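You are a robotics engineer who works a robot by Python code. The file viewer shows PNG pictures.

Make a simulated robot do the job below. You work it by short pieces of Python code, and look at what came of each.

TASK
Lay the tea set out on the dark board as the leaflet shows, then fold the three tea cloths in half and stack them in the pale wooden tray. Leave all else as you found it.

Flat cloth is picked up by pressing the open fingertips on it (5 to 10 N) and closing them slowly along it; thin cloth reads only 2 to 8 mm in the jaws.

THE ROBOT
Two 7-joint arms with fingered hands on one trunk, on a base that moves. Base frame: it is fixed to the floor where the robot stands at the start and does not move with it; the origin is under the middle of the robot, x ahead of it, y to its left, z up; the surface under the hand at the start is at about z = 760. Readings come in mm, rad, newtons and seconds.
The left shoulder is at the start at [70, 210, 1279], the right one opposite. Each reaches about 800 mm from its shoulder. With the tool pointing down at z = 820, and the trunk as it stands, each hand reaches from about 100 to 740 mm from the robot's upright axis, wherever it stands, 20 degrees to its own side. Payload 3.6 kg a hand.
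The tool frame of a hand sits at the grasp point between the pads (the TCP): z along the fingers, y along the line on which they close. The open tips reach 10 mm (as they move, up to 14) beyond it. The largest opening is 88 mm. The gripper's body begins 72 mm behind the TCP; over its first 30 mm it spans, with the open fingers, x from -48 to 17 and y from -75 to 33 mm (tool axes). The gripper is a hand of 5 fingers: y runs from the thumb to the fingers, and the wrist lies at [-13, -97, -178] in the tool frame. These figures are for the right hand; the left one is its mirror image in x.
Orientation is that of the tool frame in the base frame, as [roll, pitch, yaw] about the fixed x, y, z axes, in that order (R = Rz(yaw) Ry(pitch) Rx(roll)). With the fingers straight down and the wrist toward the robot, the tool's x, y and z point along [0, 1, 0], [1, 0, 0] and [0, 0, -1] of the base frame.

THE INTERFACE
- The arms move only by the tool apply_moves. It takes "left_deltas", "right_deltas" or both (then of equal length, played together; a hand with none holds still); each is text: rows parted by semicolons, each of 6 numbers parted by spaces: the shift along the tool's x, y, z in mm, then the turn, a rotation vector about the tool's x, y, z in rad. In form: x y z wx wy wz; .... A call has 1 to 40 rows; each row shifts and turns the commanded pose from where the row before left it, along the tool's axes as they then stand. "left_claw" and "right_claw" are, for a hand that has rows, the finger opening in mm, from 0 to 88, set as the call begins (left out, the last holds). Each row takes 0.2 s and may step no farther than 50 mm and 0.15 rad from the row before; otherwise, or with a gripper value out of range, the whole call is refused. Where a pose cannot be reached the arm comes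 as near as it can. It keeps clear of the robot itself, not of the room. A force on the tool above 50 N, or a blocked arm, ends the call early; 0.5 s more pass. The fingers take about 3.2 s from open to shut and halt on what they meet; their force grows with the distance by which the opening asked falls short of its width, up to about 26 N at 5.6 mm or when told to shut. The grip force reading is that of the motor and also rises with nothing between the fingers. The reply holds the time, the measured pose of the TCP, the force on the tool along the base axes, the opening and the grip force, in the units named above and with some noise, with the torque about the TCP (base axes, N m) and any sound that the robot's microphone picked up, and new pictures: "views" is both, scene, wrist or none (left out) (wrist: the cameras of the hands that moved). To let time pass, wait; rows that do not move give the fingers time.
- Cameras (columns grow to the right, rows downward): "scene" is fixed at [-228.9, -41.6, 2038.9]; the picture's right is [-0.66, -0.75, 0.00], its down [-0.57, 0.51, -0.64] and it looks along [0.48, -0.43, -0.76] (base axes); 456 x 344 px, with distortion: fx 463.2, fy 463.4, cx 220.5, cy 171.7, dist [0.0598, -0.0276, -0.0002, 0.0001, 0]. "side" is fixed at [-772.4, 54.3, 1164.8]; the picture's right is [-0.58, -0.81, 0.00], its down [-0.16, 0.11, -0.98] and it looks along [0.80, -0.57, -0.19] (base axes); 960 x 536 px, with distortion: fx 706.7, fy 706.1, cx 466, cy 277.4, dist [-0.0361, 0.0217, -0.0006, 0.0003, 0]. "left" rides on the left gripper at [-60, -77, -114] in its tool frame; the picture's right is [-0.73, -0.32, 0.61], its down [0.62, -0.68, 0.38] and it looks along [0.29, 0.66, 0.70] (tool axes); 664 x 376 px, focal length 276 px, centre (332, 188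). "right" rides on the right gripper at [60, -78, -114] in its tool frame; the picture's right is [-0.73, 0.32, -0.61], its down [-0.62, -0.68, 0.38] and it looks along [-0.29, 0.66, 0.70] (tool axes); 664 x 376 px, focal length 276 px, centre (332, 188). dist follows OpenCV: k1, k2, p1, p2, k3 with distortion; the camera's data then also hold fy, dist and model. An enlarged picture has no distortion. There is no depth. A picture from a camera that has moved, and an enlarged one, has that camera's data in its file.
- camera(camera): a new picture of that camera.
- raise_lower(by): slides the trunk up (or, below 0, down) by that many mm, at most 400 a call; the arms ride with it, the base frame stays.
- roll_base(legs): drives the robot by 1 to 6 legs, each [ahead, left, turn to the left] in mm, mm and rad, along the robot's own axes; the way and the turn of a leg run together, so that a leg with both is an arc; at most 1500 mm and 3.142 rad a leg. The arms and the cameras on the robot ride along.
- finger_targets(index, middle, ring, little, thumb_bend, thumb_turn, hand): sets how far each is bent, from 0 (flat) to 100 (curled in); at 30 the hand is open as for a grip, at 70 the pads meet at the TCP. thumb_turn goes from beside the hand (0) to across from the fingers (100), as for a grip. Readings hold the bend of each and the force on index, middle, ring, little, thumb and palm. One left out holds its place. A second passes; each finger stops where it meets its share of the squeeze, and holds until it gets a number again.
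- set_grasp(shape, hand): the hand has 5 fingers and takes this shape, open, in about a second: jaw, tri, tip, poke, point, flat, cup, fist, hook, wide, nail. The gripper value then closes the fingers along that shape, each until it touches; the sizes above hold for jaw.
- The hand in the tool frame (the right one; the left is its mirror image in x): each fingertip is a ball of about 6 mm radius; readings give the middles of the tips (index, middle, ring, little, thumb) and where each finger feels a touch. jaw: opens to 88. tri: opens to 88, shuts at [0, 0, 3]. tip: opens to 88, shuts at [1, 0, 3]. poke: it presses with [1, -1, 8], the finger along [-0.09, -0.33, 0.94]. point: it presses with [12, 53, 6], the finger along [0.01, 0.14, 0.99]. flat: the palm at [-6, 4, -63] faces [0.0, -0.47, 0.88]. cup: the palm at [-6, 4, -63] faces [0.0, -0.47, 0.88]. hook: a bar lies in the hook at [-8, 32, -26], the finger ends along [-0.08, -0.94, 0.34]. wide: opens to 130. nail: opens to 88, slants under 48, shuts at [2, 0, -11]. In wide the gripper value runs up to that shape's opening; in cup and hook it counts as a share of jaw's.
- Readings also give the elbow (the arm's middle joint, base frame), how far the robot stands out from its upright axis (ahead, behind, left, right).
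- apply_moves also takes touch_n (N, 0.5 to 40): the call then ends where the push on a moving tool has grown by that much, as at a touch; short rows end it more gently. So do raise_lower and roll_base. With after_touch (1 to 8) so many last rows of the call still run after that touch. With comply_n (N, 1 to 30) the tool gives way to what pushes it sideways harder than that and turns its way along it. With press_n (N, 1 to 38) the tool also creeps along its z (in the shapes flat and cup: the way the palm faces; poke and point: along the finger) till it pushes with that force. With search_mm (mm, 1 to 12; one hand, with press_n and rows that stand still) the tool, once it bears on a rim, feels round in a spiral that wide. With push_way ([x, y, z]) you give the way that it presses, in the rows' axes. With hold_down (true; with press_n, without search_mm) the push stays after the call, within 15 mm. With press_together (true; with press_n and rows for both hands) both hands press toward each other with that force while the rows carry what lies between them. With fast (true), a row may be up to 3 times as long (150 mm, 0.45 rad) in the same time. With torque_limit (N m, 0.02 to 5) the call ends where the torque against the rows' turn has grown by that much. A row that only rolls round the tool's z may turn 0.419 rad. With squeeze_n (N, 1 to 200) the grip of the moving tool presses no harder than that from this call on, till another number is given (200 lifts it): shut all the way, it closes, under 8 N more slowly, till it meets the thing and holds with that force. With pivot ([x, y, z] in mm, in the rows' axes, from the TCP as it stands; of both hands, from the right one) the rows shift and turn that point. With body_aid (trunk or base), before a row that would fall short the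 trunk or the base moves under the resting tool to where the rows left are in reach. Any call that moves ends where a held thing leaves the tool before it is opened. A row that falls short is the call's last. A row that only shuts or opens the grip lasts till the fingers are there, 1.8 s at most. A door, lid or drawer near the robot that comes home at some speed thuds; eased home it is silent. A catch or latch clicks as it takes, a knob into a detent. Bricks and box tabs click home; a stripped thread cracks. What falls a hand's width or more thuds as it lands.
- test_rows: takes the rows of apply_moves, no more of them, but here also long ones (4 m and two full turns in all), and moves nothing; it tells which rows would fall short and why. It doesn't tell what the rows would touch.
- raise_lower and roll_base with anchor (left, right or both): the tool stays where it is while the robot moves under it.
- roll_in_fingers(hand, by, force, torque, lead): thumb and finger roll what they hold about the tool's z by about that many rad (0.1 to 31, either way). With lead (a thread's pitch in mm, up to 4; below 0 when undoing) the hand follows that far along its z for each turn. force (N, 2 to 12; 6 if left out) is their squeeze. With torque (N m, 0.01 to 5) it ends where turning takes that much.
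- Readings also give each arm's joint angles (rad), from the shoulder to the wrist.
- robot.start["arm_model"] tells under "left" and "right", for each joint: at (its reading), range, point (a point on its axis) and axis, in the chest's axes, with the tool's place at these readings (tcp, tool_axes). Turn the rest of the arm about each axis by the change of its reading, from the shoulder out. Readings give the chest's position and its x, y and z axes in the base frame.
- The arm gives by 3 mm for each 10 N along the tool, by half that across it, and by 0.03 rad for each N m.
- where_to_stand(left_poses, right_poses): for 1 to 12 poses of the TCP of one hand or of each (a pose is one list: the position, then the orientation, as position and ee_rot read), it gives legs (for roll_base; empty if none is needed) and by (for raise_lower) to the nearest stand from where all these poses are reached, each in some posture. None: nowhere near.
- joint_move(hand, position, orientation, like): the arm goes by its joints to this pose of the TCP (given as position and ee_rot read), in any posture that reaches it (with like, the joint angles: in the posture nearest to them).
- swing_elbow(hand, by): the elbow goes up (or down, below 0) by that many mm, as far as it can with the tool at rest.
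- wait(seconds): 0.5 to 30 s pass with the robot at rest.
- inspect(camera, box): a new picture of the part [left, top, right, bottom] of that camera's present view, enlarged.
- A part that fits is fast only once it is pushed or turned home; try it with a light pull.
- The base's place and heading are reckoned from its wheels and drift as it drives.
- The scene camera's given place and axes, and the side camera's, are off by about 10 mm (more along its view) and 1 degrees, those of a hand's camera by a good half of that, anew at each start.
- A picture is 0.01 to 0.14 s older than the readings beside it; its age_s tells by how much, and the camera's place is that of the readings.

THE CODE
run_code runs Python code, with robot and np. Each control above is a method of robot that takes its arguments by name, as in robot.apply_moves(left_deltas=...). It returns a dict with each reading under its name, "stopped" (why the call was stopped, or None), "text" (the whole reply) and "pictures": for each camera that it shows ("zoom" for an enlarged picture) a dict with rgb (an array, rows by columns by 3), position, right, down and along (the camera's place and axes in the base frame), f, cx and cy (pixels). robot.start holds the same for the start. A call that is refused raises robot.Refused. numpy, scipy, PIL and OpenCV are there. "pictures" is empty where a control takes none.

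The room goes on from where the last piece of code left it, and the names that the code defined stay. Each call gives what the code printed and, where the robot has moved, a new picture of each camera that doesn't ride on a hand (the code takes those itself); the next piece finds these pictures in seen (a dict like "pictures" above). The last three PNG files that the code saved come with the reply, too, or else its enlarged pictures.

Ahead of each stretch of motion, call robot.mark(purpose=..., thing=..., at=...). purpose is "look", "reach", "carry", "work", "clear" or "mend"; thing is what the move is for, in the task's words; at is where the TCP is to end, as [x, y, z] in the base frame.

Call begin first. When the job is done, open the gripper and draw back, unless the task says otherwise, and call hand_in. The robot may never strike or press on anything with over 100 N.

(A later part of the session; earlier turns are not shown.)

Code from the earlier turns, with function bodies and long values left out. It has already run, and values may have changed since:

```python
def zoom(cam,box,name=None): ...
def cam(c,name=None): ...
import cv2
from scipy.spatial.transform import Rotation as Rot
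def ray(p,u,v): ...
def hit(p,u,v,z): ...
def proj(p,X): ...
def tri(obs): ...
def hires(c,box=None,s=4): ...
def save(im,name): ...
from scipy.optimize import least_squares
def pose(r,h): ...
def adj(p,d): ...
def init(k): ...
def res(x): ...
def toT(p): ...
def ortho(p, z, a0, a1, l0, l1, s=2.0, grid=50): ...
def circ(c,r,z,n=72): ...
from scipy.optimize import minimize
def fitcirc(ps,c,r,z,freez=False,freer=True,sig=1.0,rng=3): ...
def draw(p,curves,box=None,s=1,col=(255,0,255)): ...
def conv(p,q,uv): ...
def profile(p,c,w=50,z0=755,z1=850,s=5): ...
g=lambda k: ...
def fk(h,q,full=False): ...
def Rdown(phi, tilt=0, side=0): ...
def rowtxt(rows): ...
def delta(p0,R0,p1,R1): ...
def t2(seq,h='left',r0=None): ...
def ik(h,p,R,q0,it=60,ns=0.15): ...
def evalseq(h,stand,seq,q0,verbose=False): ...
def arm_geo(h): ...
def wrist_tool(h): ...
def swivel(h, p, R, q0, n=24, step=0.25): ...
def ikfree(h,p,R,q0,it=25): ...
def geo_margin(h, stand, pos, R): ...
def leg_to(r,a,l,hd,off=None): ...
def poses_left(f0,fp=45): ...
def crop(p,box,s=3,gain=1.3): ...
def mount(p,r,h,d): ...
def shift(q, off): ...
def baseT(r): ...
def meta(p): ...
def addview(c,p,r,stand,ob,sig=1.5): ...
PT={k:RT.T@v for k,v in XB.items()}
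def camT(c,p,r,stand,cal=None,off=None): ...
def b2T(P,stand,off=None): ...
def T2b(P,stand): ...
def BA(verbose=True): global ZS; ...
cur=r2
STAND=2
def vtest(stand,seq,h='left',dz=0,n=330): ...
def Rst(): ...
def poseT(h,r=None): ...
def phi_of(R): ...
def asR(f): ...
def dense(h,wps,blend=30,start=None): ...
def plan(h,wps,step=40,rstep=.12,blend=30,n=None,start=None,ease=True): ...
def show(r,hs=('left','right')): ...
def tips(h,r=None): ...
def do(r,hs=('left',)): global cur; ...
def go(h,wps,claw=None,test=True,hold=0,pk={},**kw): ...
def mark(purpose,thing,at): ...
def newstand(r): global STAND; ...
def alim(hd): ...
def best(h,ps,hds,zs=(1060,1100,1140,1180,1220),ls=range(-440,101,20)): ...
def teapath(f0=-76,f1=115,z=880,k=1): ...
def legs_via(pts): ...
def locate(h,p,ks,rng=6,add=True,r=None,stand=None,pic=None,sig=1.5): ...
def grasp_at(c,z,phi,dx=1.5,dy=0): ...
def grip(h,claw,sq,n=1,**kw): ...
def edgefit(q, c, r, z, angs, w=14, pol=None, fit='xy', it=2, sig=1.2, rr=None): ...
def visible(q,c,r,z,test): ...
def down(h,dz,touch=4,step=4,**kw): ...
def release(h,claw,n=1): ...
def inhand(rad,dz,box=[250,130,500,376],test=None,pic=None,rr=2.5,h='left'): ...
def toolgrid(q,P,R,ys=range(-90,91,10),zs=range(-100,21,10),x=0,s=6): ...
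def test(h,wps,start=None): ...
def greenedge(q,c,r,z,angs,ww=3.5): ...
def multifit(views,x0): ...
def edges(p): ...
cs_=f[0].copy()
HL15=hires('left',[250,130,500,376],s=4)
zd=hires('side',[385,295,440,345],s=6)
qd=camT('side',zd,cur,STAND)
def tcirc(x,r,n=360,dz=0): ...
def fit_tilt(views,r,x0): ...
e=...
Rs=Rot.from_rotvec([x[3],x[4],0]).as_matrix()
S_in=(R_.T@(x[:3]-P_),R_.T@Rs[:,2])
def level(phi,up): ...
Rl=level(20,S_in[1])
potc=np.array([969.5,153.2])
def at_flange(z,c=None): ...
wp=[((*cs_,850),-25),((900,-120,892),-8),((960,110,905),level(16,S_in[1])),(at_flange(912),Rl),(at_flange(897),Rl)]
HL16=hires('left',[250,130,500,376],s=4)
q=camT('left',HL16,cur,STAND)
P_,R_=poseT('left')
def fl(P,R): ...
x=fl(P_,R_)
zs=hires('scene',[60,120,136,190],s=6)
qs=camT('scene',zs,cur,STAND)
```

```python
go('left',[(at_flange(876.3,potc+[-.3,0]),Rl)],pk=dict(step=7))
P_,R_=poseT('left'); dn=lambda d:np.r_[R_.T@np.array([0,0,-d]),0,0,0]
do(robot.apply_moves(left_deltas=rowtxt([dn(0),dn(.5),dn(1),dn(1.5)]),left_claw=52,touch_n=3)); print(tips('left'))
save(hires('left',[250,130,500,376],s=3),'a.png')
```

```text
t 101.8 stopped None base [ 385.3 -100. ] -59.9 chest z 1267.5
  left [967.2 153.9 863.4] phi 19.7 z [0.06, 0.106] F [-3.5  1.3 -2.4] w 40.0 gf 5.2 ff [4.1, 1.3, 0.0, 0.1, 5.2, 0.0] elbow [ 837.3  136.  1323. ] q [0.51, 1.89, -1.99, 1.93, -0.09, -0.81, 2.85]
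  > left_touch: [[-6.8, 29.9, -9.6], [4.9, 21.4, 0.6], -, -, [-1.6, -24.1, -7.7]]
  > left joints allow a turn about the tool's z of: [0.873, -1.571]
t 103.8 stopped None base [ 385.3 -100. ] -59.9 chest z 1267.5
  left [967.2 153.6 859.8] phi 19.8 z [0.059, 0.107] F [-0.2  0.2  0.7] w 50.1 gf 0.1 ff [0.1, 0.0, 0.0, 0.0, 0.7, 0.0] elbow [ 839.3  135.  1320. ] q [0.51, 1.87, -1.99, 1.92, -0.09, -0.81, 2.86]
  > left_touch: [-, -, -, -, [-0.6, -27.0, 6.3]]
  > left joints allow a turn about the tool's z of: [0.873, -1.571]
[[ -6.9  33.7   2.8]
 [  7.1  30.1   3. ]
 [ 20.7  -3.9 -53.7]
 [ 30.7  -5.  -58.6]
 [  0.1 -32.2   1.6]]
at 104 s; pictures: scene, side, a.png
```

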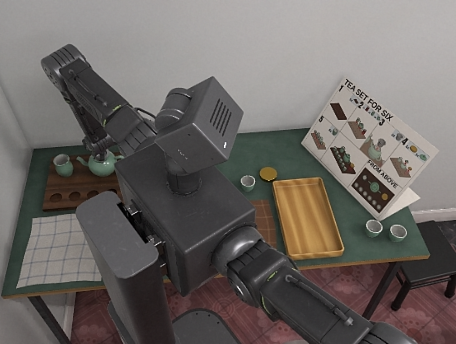

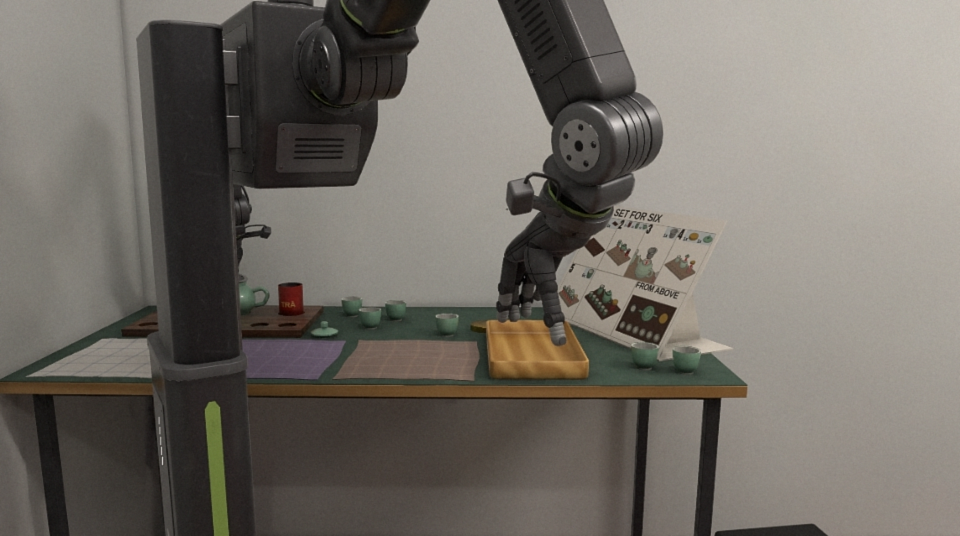

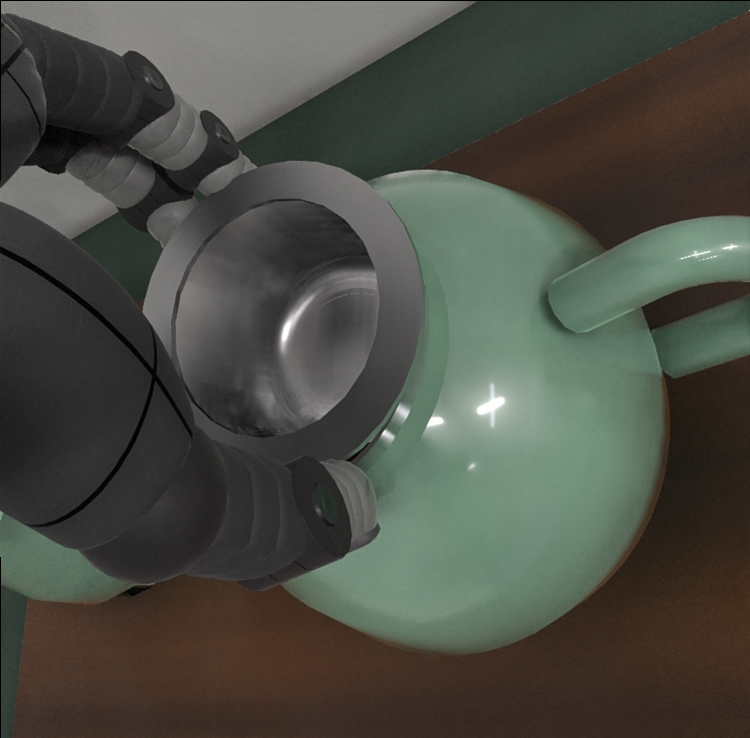

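```python
do(robot.apply_moves(left_deltas=rowtxt([dn(.5),dn(2),dn(3),dn(1.5),dn(0)]),left_claw=70,touch_n=3)); print(tips('left'))
p=hires('left',[250,130,500,376],s=3); q=camT('left',p,cur,STAND); save(draw(q,[circ(potc,29.3,851.5,36)]),'a.png')
```

```text
t 105.6 stopped None base [ 385.3 -100. ] -59.9 chest z 1267.5
  left [966.7 153.7 852.7] phi 19.8 z [0.059, 0.107] F [-0.4 -0.3  0.1] w 69.9 gf 0.2 ff [0.0, 0.0, 0.0, 0.0, 0.0, 0.1] elbow [ 841.9  133.2 1313. ] q [0.51, 1.85, -2.0, 1.9, -0.1, -0.82, 2.88]
  > left joints allow a turn about the tool's z of: [0.873, -1.571]
[[ -7.1  40.4   3.3]
 [  7.2  41.    3.1]
 [ 20.3  -6.1 -47.2]
 [ 30.3  -7.8 -52.3]
 [ -0.3 -41.6   3.2]]
at 106 s; pictures: scene, side, a.png
```

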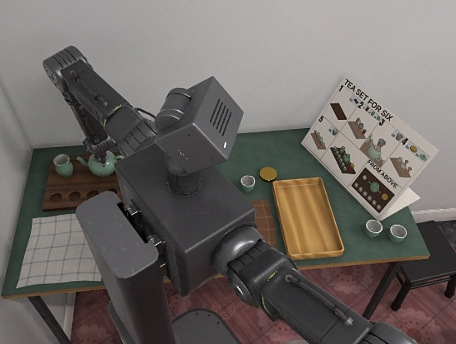

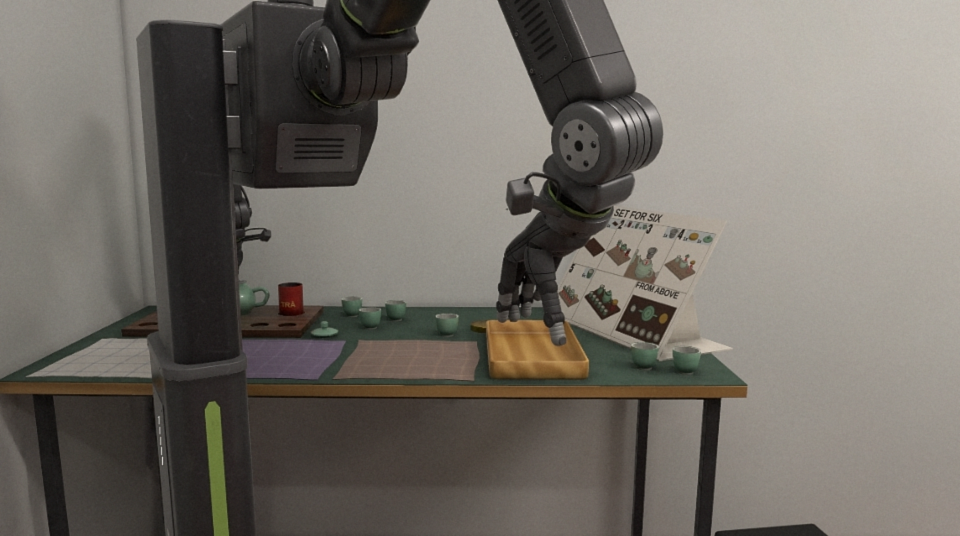

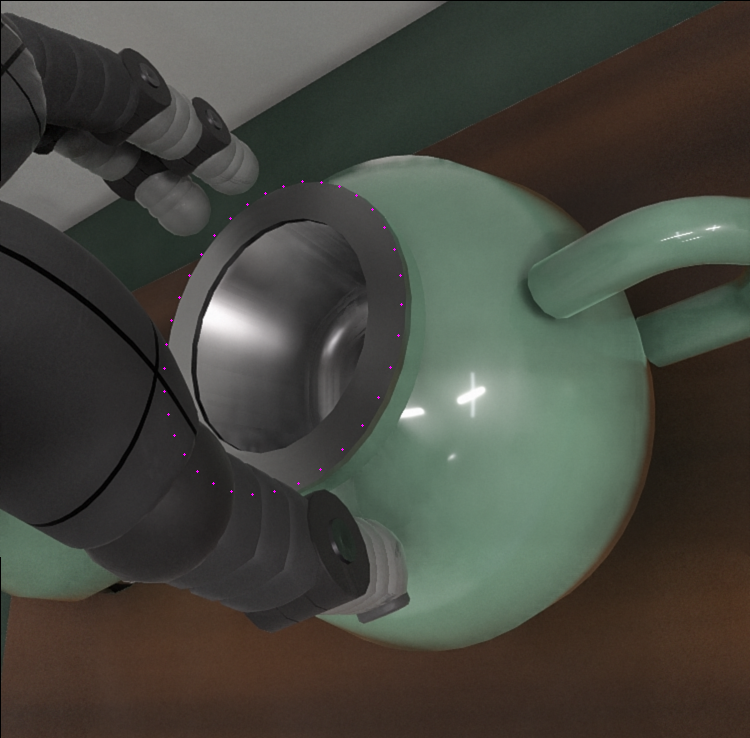

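```python
P_,R_=poseT('left'); c=PT['gold']
mark('reach','caddy lid',(c[0],c[1],770))
go('left',[(P_+[0,0,35],R_),((955,60,893),5),((900,-330,860),-55),((c[0],c[1],825),-65),((c[0],c[1],797),-65)],claw=78,pk=dict(blend=25))
HL17=hires('left',[200,0,664,376],s=3); r17=cur; q=camT('left',HL17,cur,STAND)
f=edgefit(q,c,30.9,c[2],range(-200,-10,4),fit='xyr',rr=2); print(f,c,poseT('left')[0])
save(draw(q,[circ(f[0],f[1],c[2],36),circ(f[0],f[1],759,36)]),'a.png')
zd=hires('side',[225,260,325,340],s=6); qd=camT('side',zd,cur,STAND); HDc=qd
save(draw(qd,[circ(PT['Hc'],27.9,844.8,24),circ(potc,29.3,851.5,24)],None,2),'b.png')
```

```text
t 109.9 stopped None base [ 385.3 -100. ] -59.9 chest z 1268.1
  left [ 888.7 -437.4  796.7] phi -65.1 z [0.002, 0.007] F [-5.2  3.4 -5.1] w 77.7 gf 0.0 ff [0.0, 0.0, 0.1, 0.0, 0.0, 0.1] elbow [ 867.8  -86.9 1116. ] q [0.8, 0.85, -1.4, 1.46, 0.51, -0.64, 0.96]
  > left joints allow a turn about the tool's z of: [0.349, -1.047]
(array([ 890.6, -435.4]), np.float64(31.079961762549356), np.float64(0.04)) [ 889.2 -436.6  772.5] [ 888.7 -437.4  796.7]
at 110 s; pictures: scene, side, a.png, b.png
```

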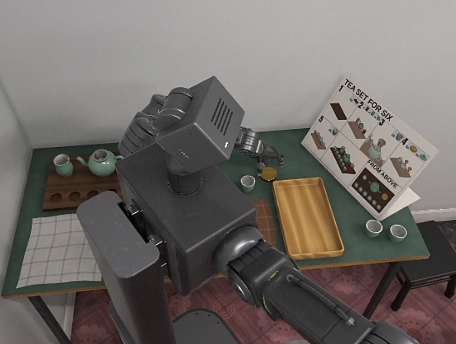

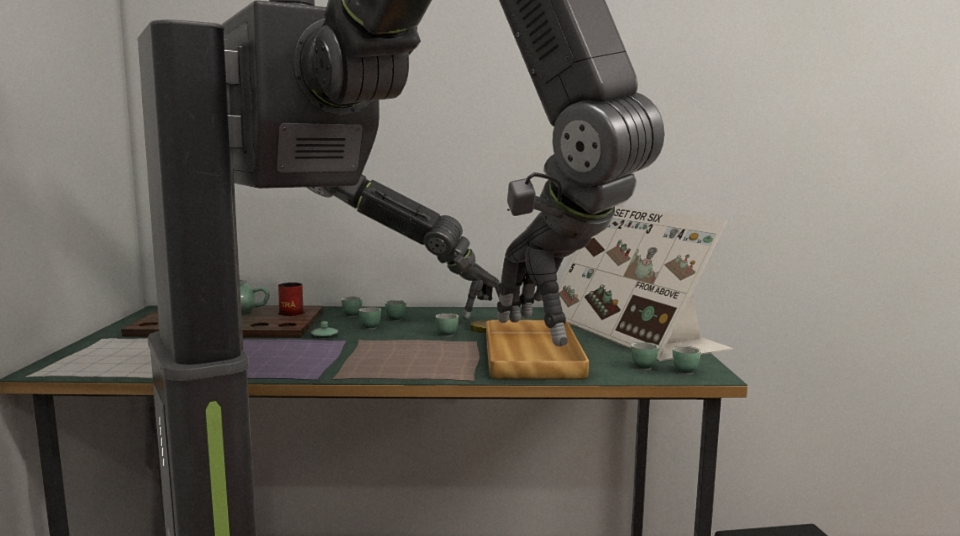

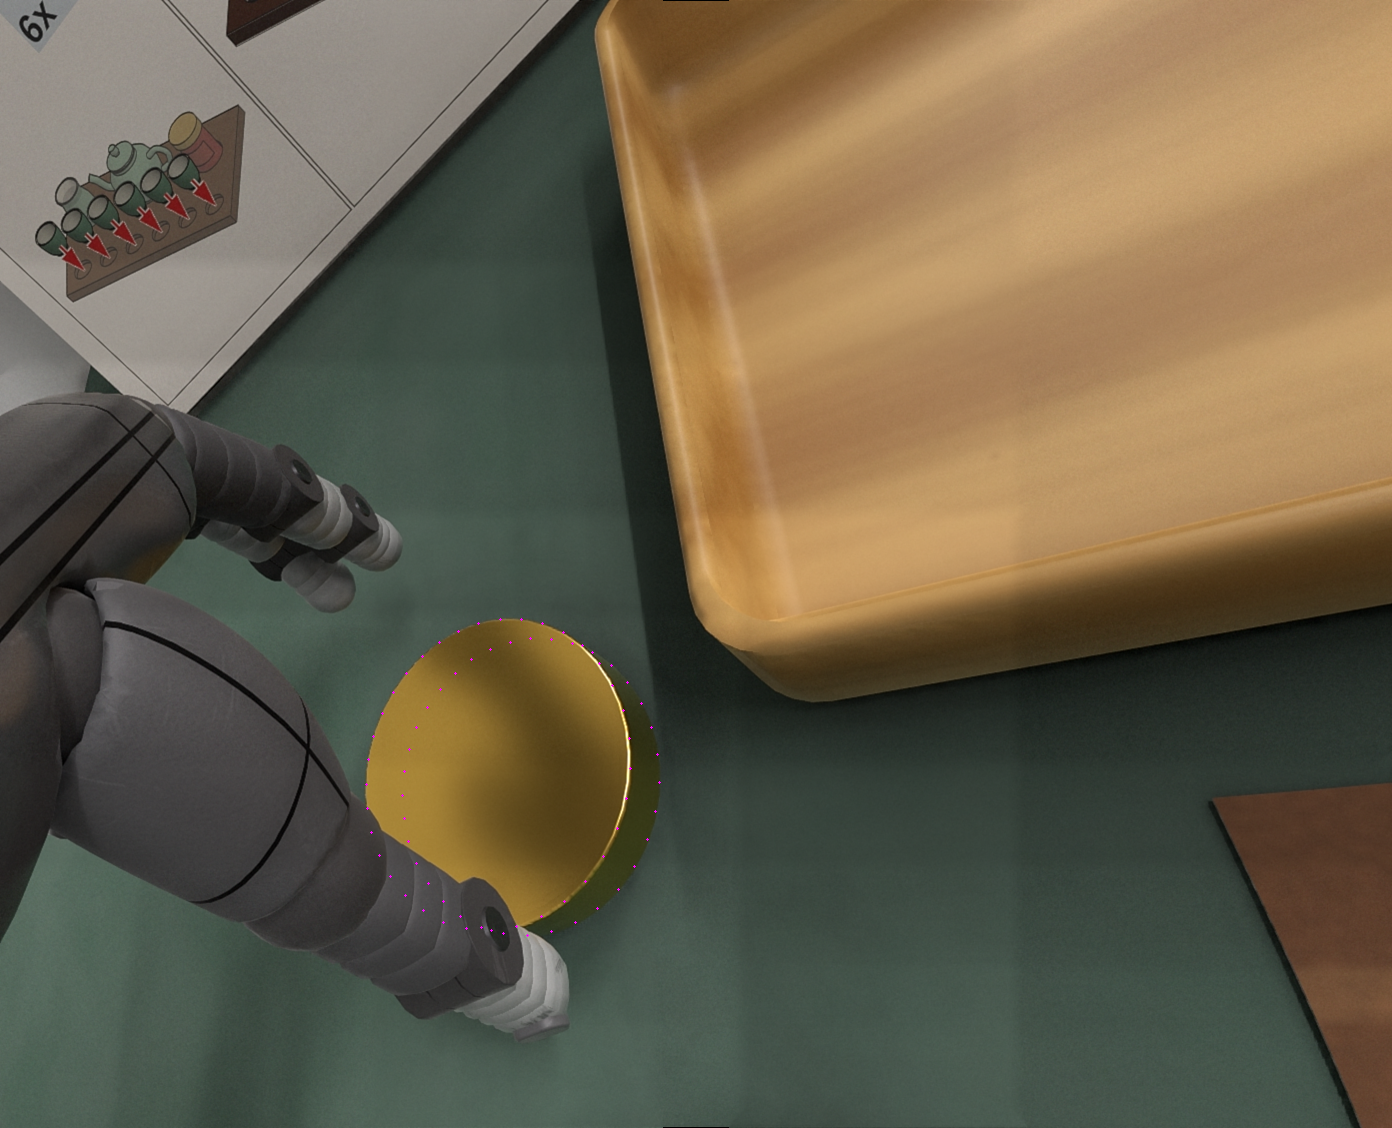

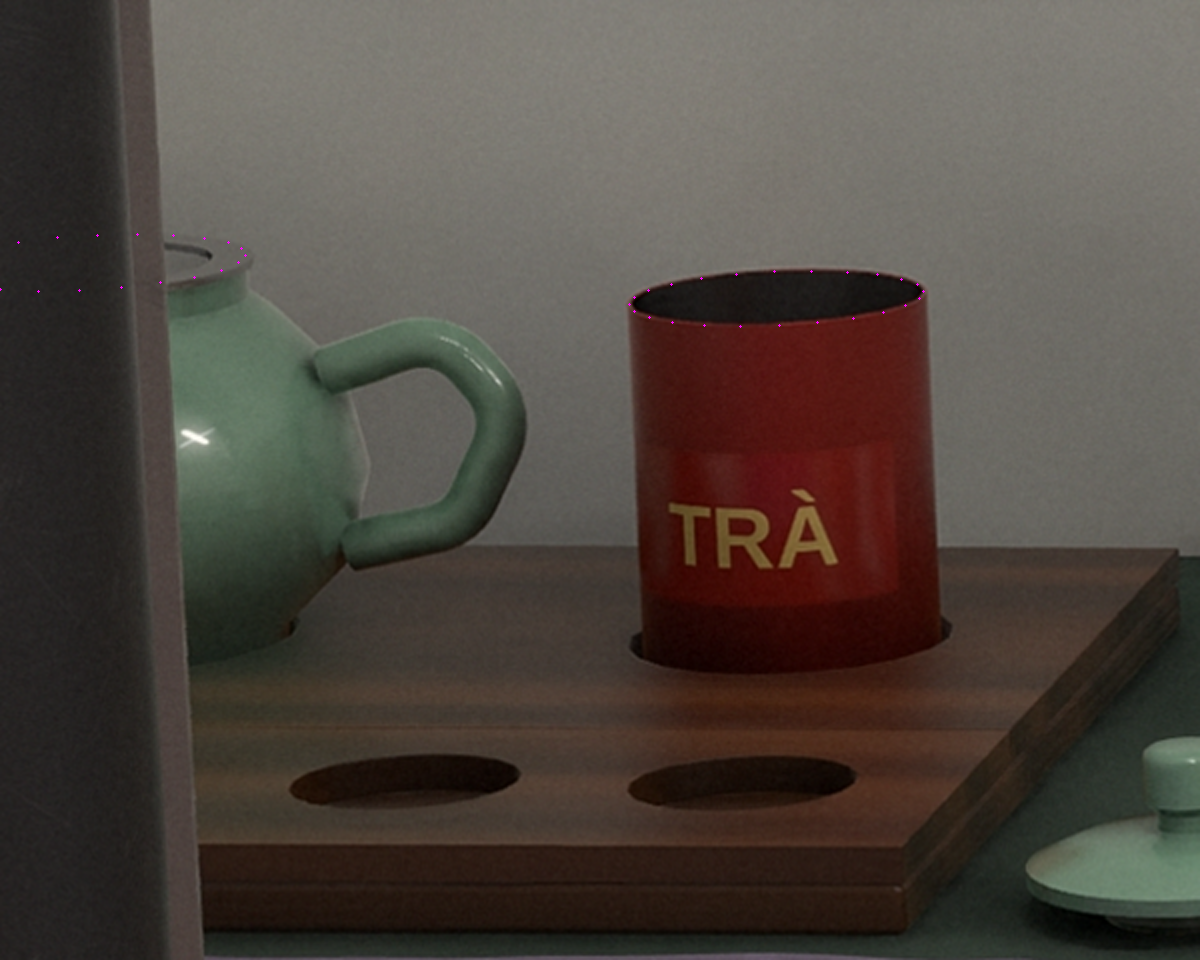

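```python
cg=f[0].copy()
go('left',[((*cg,770.8),-65)],pk=dict(step=11))
grip('left',40,9); print(tips('left')); zg=poseT('left')[0][2]
o=inhand(31,772.5-zg,pic='a.png')
```

```text
t 111.8 stopped None base [ 385.3 -100. ] -59.9 chest z 1268.1
  left [ 890.6 -434.3  770.5] phi -65.1 z [-0.007, -0.001] F [-5.2  4.  -5.8] w 77.7 gf 0.0 ff [0.0, 0.1, 0.1, 0.1, 0.1, 0.0] elbow [ 859.9  -91.5 1104. ] q [0.76, 0.82, -1.39, 1.36, 0.49, -0.56, 0.96]
  > left joints allow a turn about the tool's z of: [0.349, -2.094]
t 113.2 stopped None base [ 385.3 -100. ] -59.9 chest z 1268.1
  left [ 890.6 -434.3  770.4] phi -65.1 z [-0.007, -0.001] F [-5.8  3.4 -5.1] w 55.4 gf 9.1 ff [4.0, 4.1, 0.0, 0.0, 7.9, 0.1] elbow [ 859.9  -91.5 1104. ] q [0.76, 0.82, -1.39, 1.36, 0.49, -0.56, 0.96]
  > left_mean force: [-2.49, 6.2, -5.52]
  > left_touch: [[-6.7, 30.9, 2.9], [6.2, 30.5, 2.8], -, -, [-1.6, -31.3, 2.2]]
  > right_mean force: [-0.61, -0.04, -0.02]
  > left joints allow a turn about the tool's z of: [0.349, -2.094]
[[ -8.4  34.8   2.9]
 [  6.9  32.4   3. ]
 [ 20.1  -5.8 -50.9]
 [ 29.9  -7.1 -55.2]
 [ -0.4 -35.3   1.3]]
in hand: centre [ 890.7 -435.9] r 31.3 err 0.07 tool xy [-0.7  1.5]
at 113 s; pictures: scene, side, a.png
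```

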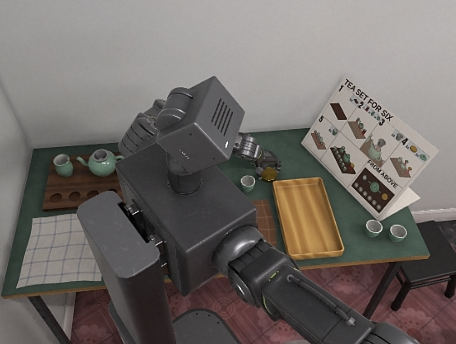

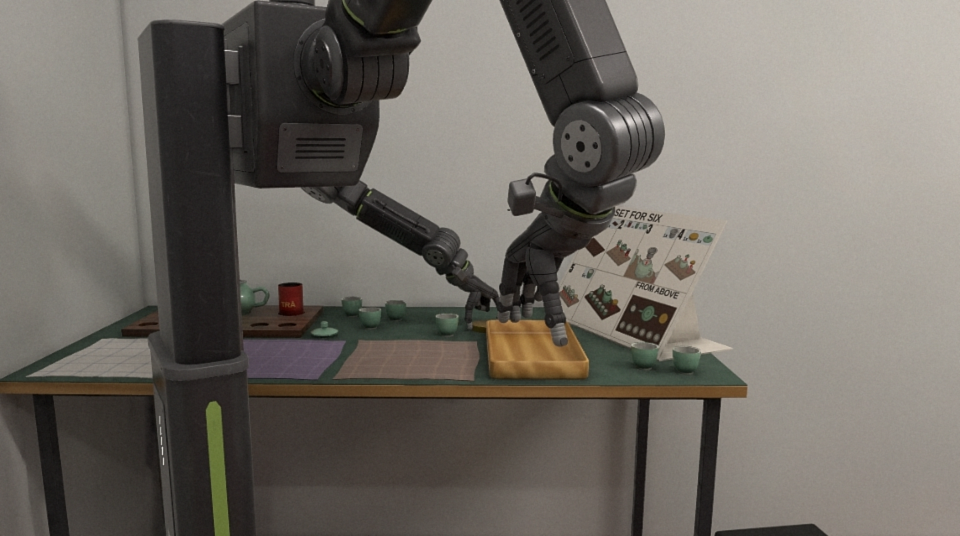

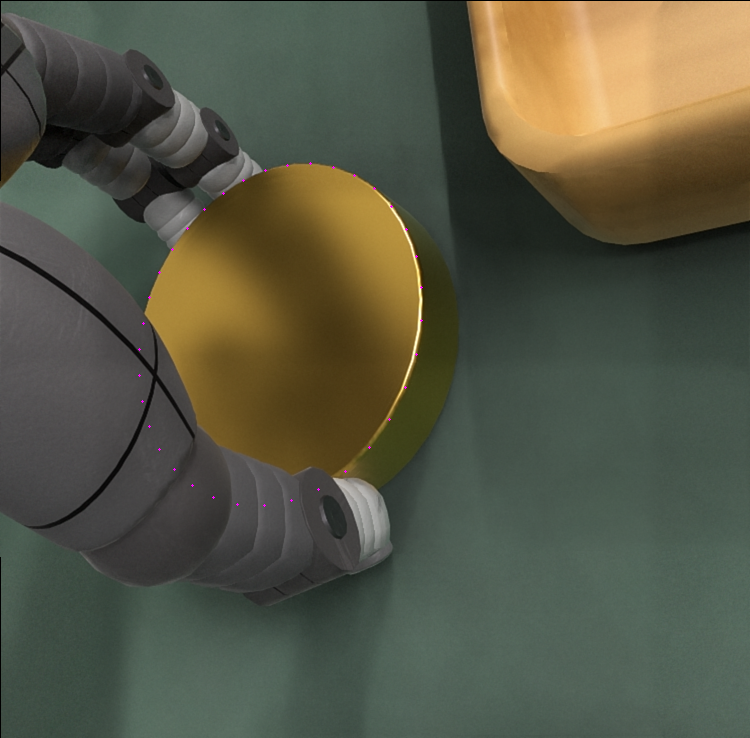

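```python
H=PT['Hc']; mark('carry','caddy lid',(H[0],H[1],845))
go('left',[((*cg,815),-65),((935,-280,865),-52),((H[0]-3,H[1]-50,892),-37),((H[0],H[1],886),-35),((H[0],H[1],876),-35)],pk=dict(blend=22))
o=inhand(31,772.5-zg)
HL18=hires('left',[250,130,500,376],s=4); r18=cur; q=camT('left',HL18,cur,STAND); P_,R_=poseT('left')
save(draw(q,[circ(P_[:2]+o,31,P_[2]+772.5-zg,36),circ(P_[:2]+o,31,P_[2]+759-zg,36),circ(H,27.9,845,36)]),'a.png')
zd=hires('side',[260,250,325,320],s=6); qd=camT('side',zd,cur,STAND)
save(draw(qd,[circ(P_[:2]+o,31,P_[2]+772.5-zg,24),circ(P_[:2]+o,31,P_[2]+759-zg,24),circ(H,27.9,845,24)],None,2.5),'b.png')
```

```text
t 117.5 stopped None base [ 385.3 -100. ] -59.9 chest z 1268.1
  left [967.5  20.  874.6] phi -34.8 z [0.005, -0.003] F [-3.6  2.1 -3.8] w 56.1 gf 9.0 ff [4.1, 4.0, 0.0, 0.0, 7.9, 0.0] elbow [ 800.   176.9 1314. ] q [1.0, 2.01, -2.13, 1.92, -0.74, -0.27, 2.45]
  > left_touch: [[-7.7, 31.0, 3.2], [5.9, 29.5, 2.8], -, -, [-0.5, -31.3, 1.9]]
  > left joints allow a turn about the tool's z of: [2.793, -2.269]
in hand: centre [968.1  18.3] r 31.7 err 0.09 tool xy [-1.   1.5]
at 117 s; pictures: scene, side, a.png, b.png
```

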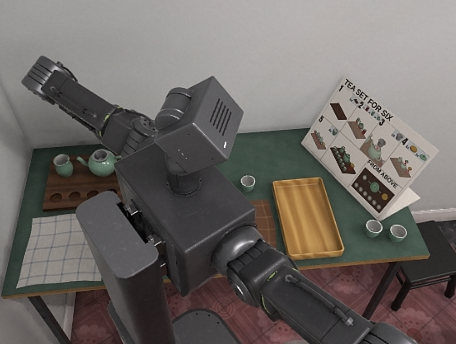

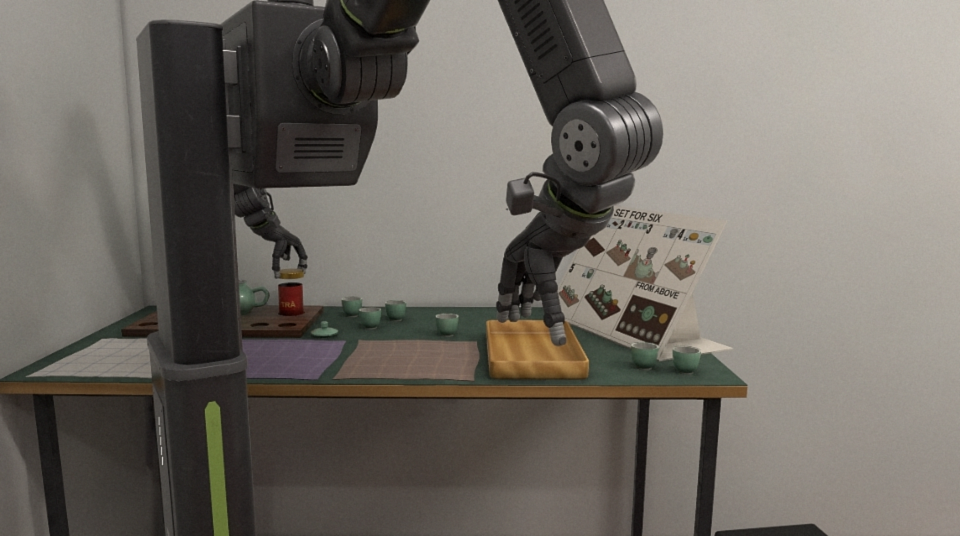

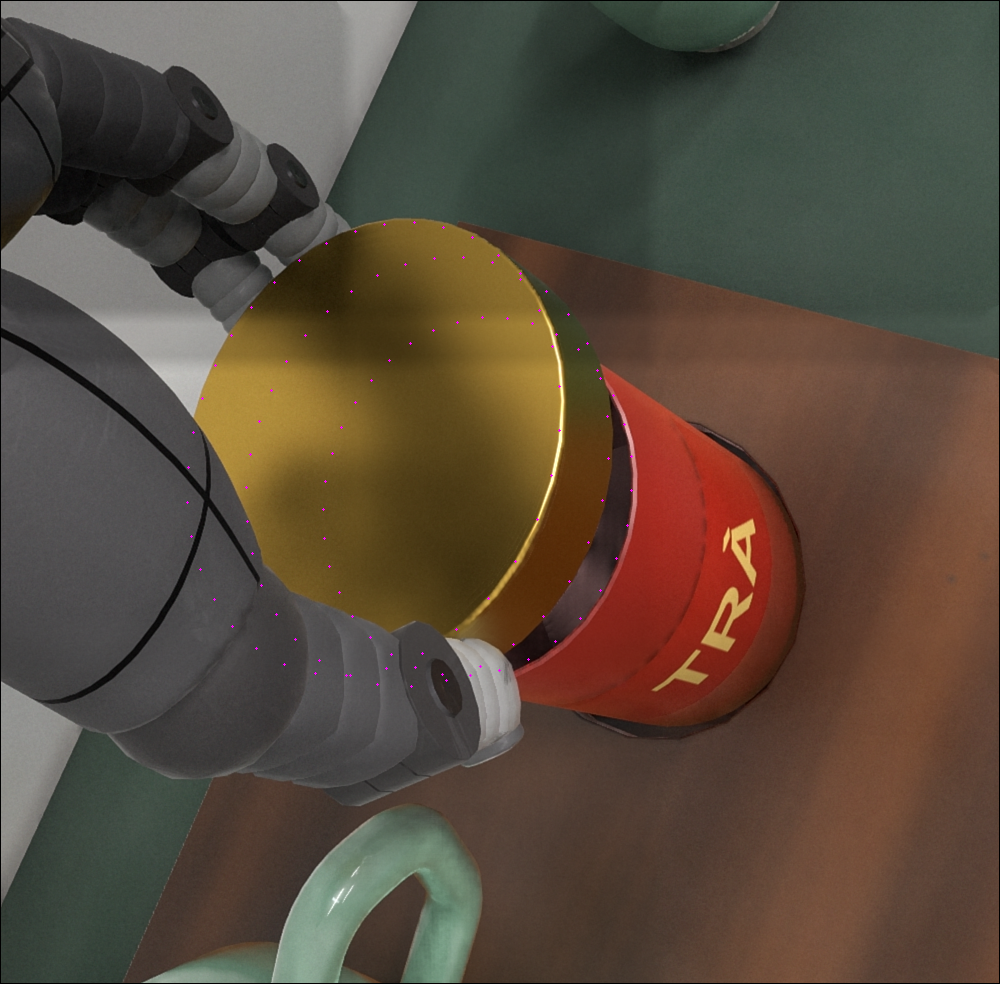

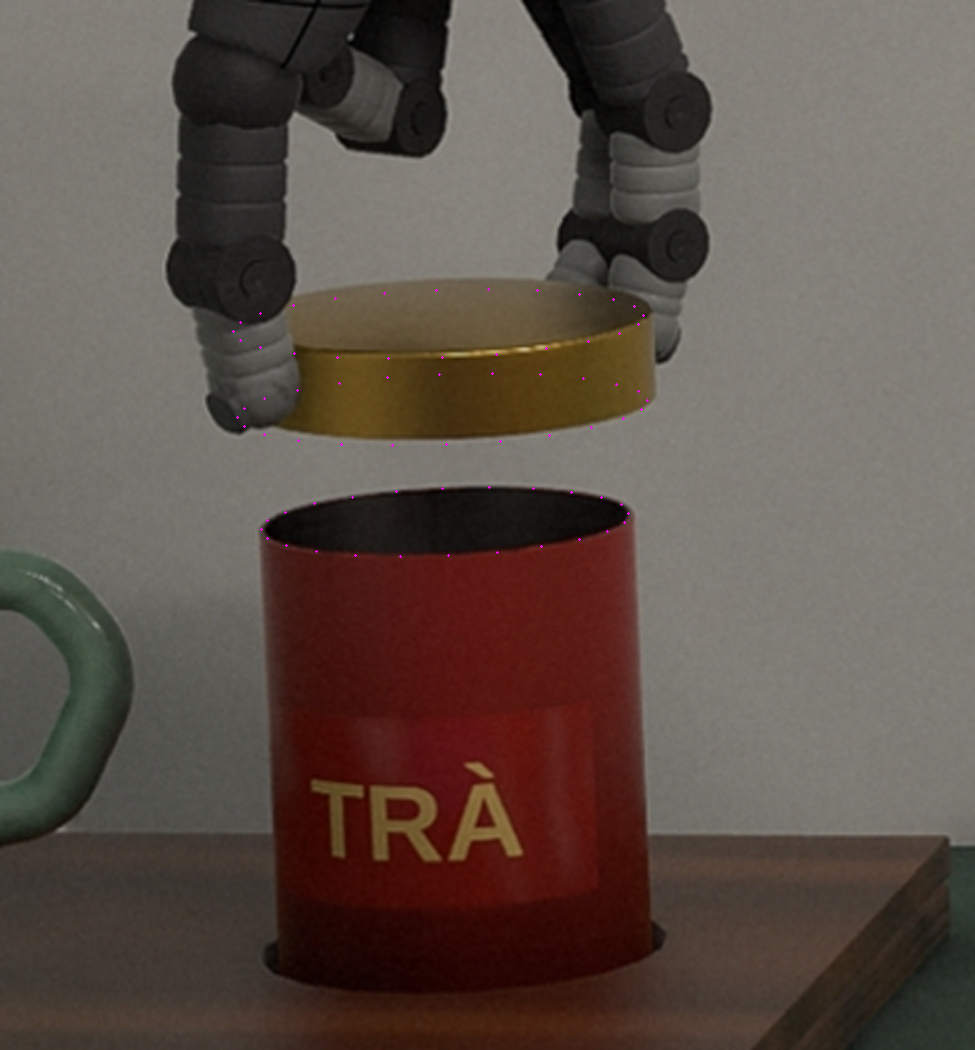

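```python
o=inhand(31,772.5-zg+1.2)
fc=edgefit(q,H,27.9,845,range(165,255,3),rr=1.2); print(fc)
tgt=np.array([969.4,18.8])-o
go('left',[((*tgt,866),-35),((*tgt,859),-35)],pk=dict(step=8,blend=5))
down('left',19,4,3)
zd=hires('side',[260,250,325,320],s=6); save(cv2.resize(zd['rgb'],None,fx=2.5,fy=2.5,interpolation=cv2.INTER_CUBIC),'a.png')
```

```text
in hand: centre [967.1  18.3] r 31.3 err 0.08 tool xy [-1.6  0.7]
(array([969.3,  19.8]), 27.9, np.float64(0.07))
t 118.5 stopped None base [ 385.3 -100. ] -59.9 chest z 1268.1
  left [969.8  20.1 859.5] phi -34.9 z [-0.004, -0.003] F [-3.3  2.  -3.7] w 56.1 gf 9.1 ff [4.1, 4.0, 0.0, 0.0, 7.7, 0.0] elbow [ 804.8  175.4 1301. ] q [1.07, 1.97, -2.21, 1.87, -0.78, -0.26, 2.49]
  > left_touch: [[-6.7, 31.2, 3.1], [6.9, 29.2, 3.1], -, -, [-0.8, -31.8, 1.6]]
  > left joints allow a turn about the tool's z of: [0.175, -2.269]
t 120.7 stopped stopped in row 7 (left hand): the force on the tool changed by as much as was asked; the commanded pose now lies on the row's line, as far along as the tool got base [ 385.3 -100. ] -59.9 chest z 1268.1
  left [970.3  20.1 842.5] phi -34.8 z [-0.004, -0.003] F [ 0.1 -0.1  1.9] w 56.1 gf 8.7 ff [4.1, 4.1, 0.1, 0.0, 8.0, 0.0] elbow [ 810.6  171.  1286. ] q [1.15, 1.93, -2.31, 1.83, -0.83, -0.28, 2.53]
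  > left_touch: [[-7.3, 31.4, 3.4], [6.1, 29.3, 2.5], -, -, [-0.9, -31.3, 2.7]]
  > left joints allow a turn about the tool's z of: [0.175, -2.269]
  > stopped in row 7 (left hand): the force on the tool changed by as much as was asked; the commanded pose now lies on the row's line, as far along as the tool got
at 121 s; pictures: scene, side, a.png
```

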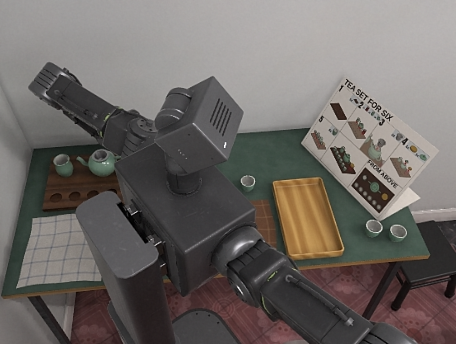

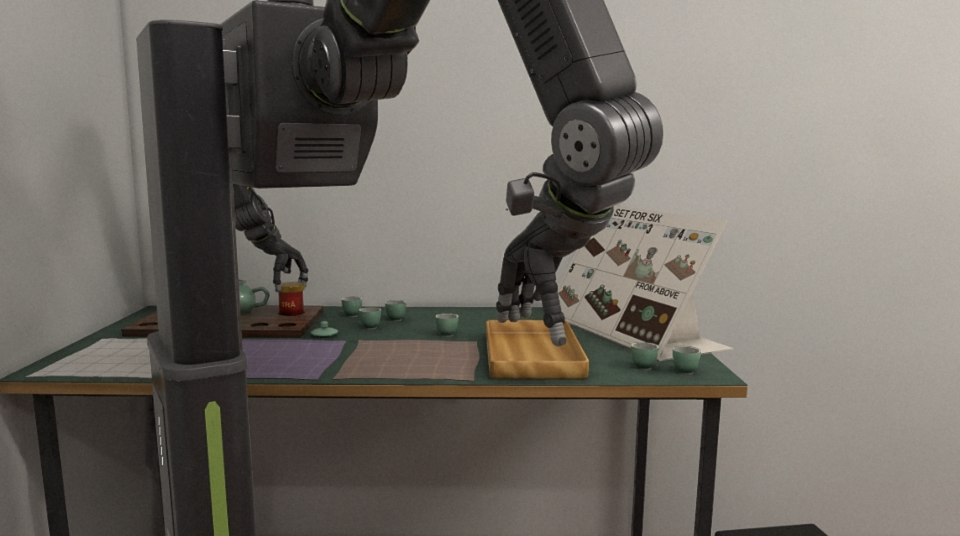

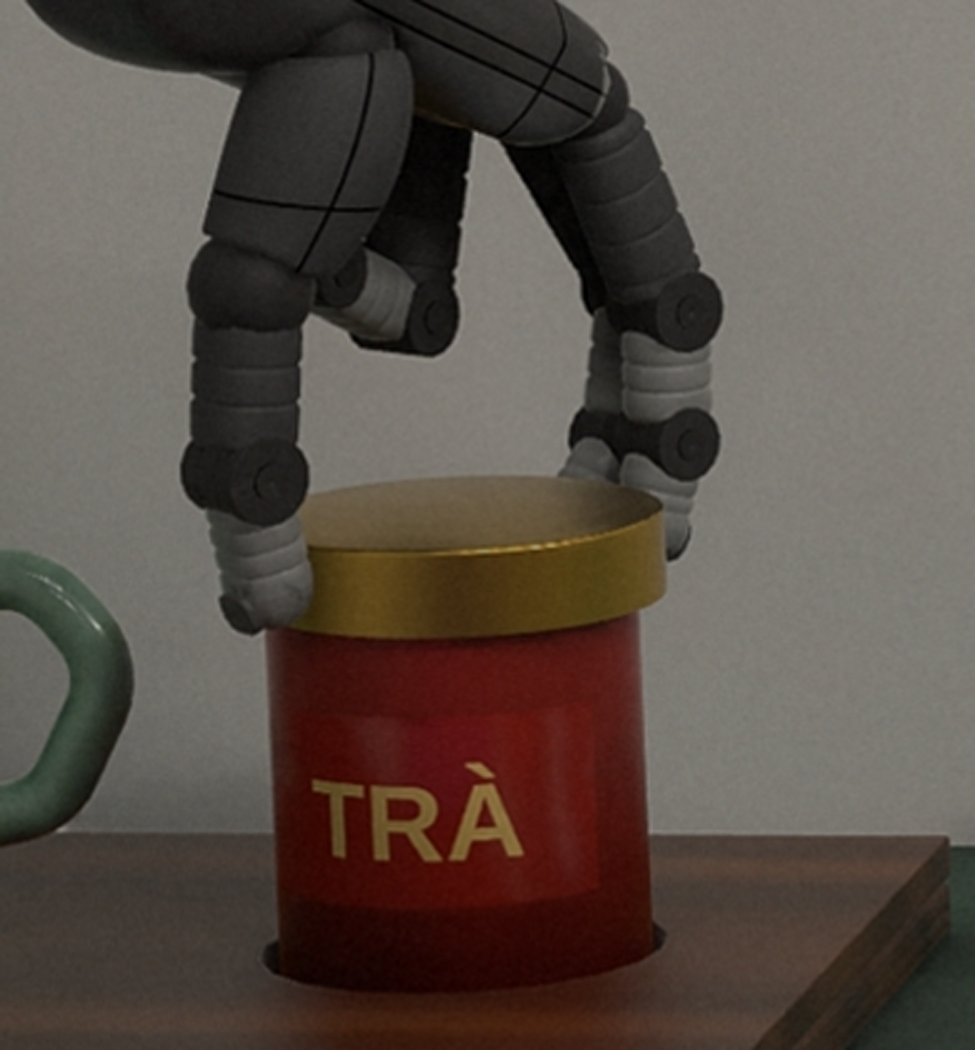

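```python
P_,R_=poseT('left'); c=PT['lid']
mark('clear','caddy lid',P_+[0,0,30])
release('left',76)
mark('reach','teapot lid',(c[0],c[1],788))
go('left',[(P_+[0,0,24],-35),((945,0,876),-37)],pk=dict(blend=12,step=25))
print(test('left',[((c[0]+10,c[1]+10,850),-45),((c[0],c[1],812),-45),((c[0],c[1],787),-45)]))
go('left',[((c[0]+12,c[1]+10,850),-45),((c[0],c[1],828),-45),((c[0],c[1],812),-45)],claw=34,pk=dict(blend=18,step=22))
HL19=hires('left',[200,0,664,376],s=3); r19=cur; q=camT('left',HL19,cur,STAND)
f=edgefit(q,c,28.9,c[2],range(-170,10,4),fit='xyr',rr=2); print(f,c,poseT('left')[0])
save(draw(q,[circ(f[0],f[1],c[2],36),circ(f[0],7.7,789.5,18)]),'a.png')
```

```text
t 122.3 stopped None base [ 385.3 -100. ] -59.9 chest z 1268.1
  left [970.4  20.  842. ] phi -34.9 z [-0.004, -0.003] F [ 0.1 -0.4  0.6] w 75.2 gf 0.1 ff [0.1, 0.0, 0.0, 0.1, 0.0, 0.0] elbow [ 810.6  171.  1286. ] q [1.15, 1.93, -2.31, 1.83, -0.83, -0.28, 2.54]
  > left_mean force: [-0.13, -0.19, 1.07]
  > right_mean force: [-0.7, -0.08, 0.44]
  > left joints allow a turn about the tool's z of: [0.175, -2.269]
t 123.6 stopped None base [ 385.3 -100. ] -59.9 chest z 1268.1
  left [944.7   0.1 876.1] phi -36.9 z [0.004, 0.008] F [ 0.   0.  -0.6] w 75.2 gf 0.1 ff [0.0, 0.1, 0.0, 0.0, 0.0, 0.0] elbow [ 806.7  169.4 1320. ] q [0.91, 1.99, -2.08, 2.02, -0.65, -0.35, 2.34]
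  > left joints allow a turn about the tool's z of: [2.793, -2.094]
every row is in reach
t 125.9 stopped None base [ 385.3 -100. ] -59.9 chest z 1268.1
  left [828.  -88.6 812.7] phi -45.1 z [-0.005, -0.002] F [-0.8  0.2 -0.8] w 34.5 gf 0.0 ff [0.1, 0.1, 0.1, 0.0, 0.0, 0.0] elbow [ 866.9  100.7 1243. ] q [0.82, 1.59, -2.22, 2.18, -0.62, -0.86, 2.27]
  > left joints allow a turn about the tool's z of: [0.698, -0.698]
(array([829.2, -87.1]), np.float64(28.91296289437419), np.float64(0.03)) [828.3 -88.  769.9] [828.  -88.6 812.7]
at 126 s; pictures: scene, side, a.png
```

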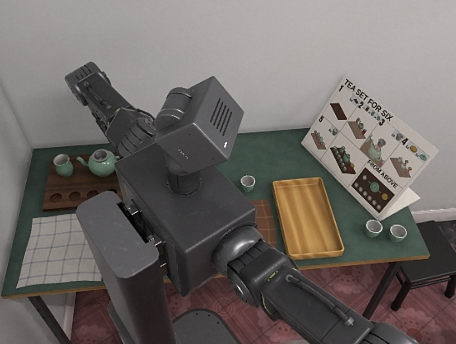

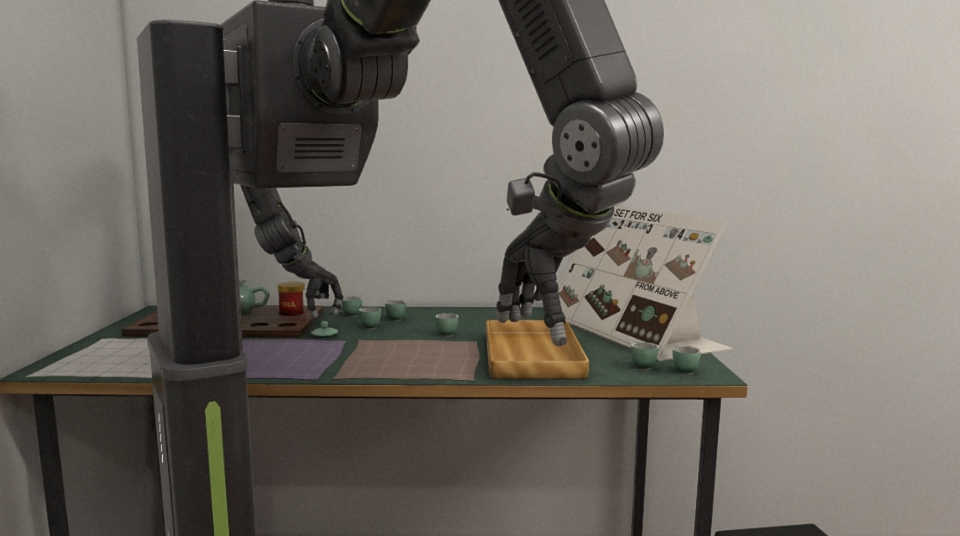

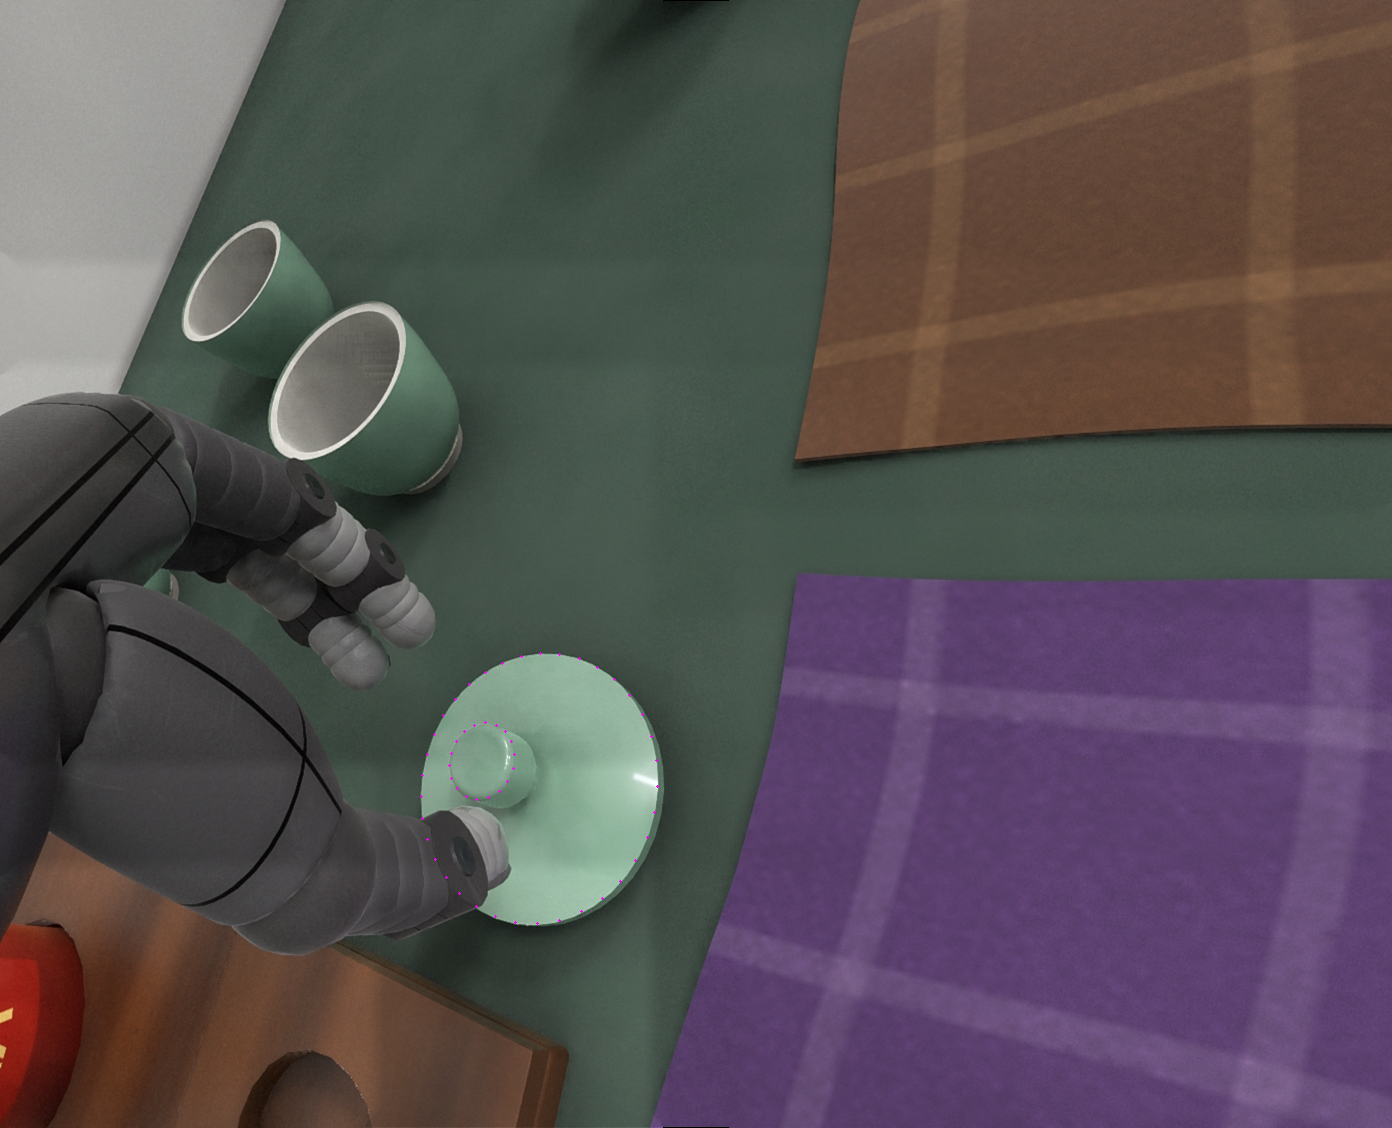

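```python
cl=f[0].copy()
go('left',[((*cl,786.8),-45)],pk=dict(step=11))
grip('left',3,8); print(tips('left')); zg=poseT('left')[0][2]
o=inhand(28.9,769.9-zg,pic='a.png')
zd=hires('side',[295,295,355,345],s=6); save(cv2.resize(zd['rgb'],None,fx=2.5,fy=2.5,interpolation=cv2.INTER_CUBIC),'b.png')
```

```text
t 127.0 stopped None base [ 385.3 -100. ] -59.9 chest z 1268.1
  left [829.1 -87.  786.5] phi -45.2 z [0.004, -0.004] F [-1.4  0.4 -0.2] w 34.5 gf 0.1 ff [0.0, 0.1, 0.0, 0.0, 0.0, 0.0] elbow [ 874.1   82.4 1222. ] q [0.78, 1.49, -2.23, 2.09, -0.66, -0.9, 2.36]
  > left joints allow a turn about the tool's z of: [0.873, -0.873]
t 129.2 stopped None base [ 385.3 -100. ] -59.9 chest z 1268.1
  left [829.1 -87.  786.7] phi -45.2 z [0.004, -0.004] F [-0.5  0.2 -0.2] w 10.8 gf 5.9 ff [2.3, 1.9, 0.0, 0.1, 4.2, 0.1] elbow [ 874.1   82.4 1222. ] q [0.78, 1.49, -2.23, 2.09, -0.66, -0.9, 2.36]
  > left_mean force: [-0.71, 0.86, -0.23]
  > left_touch: [[-6.2, 7.1, 2.9], [4.2, 4.9, 2.6], -, -, [-1.0, -7.5, 2.4]]
  > right_mean force: [-0.49, -0.09, 0.58]
  > left joints allow a turn about the tool's z of: [0.873, -0.873]
[[ -6.9  11.    2.8]
 [  8.3   8.3   3.5]
 [ 20.6  -5.9 -50.4]
 [ 30.9  -6.4 -55. ]
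 [ -0.6 -12.8   1.9]]
in hand: centre [829.8 -88.4] r 28.6 err 0.07 tool xy [-0.6  1.5]
at 129 s; pictures: scene, side, a.png, b.png
```

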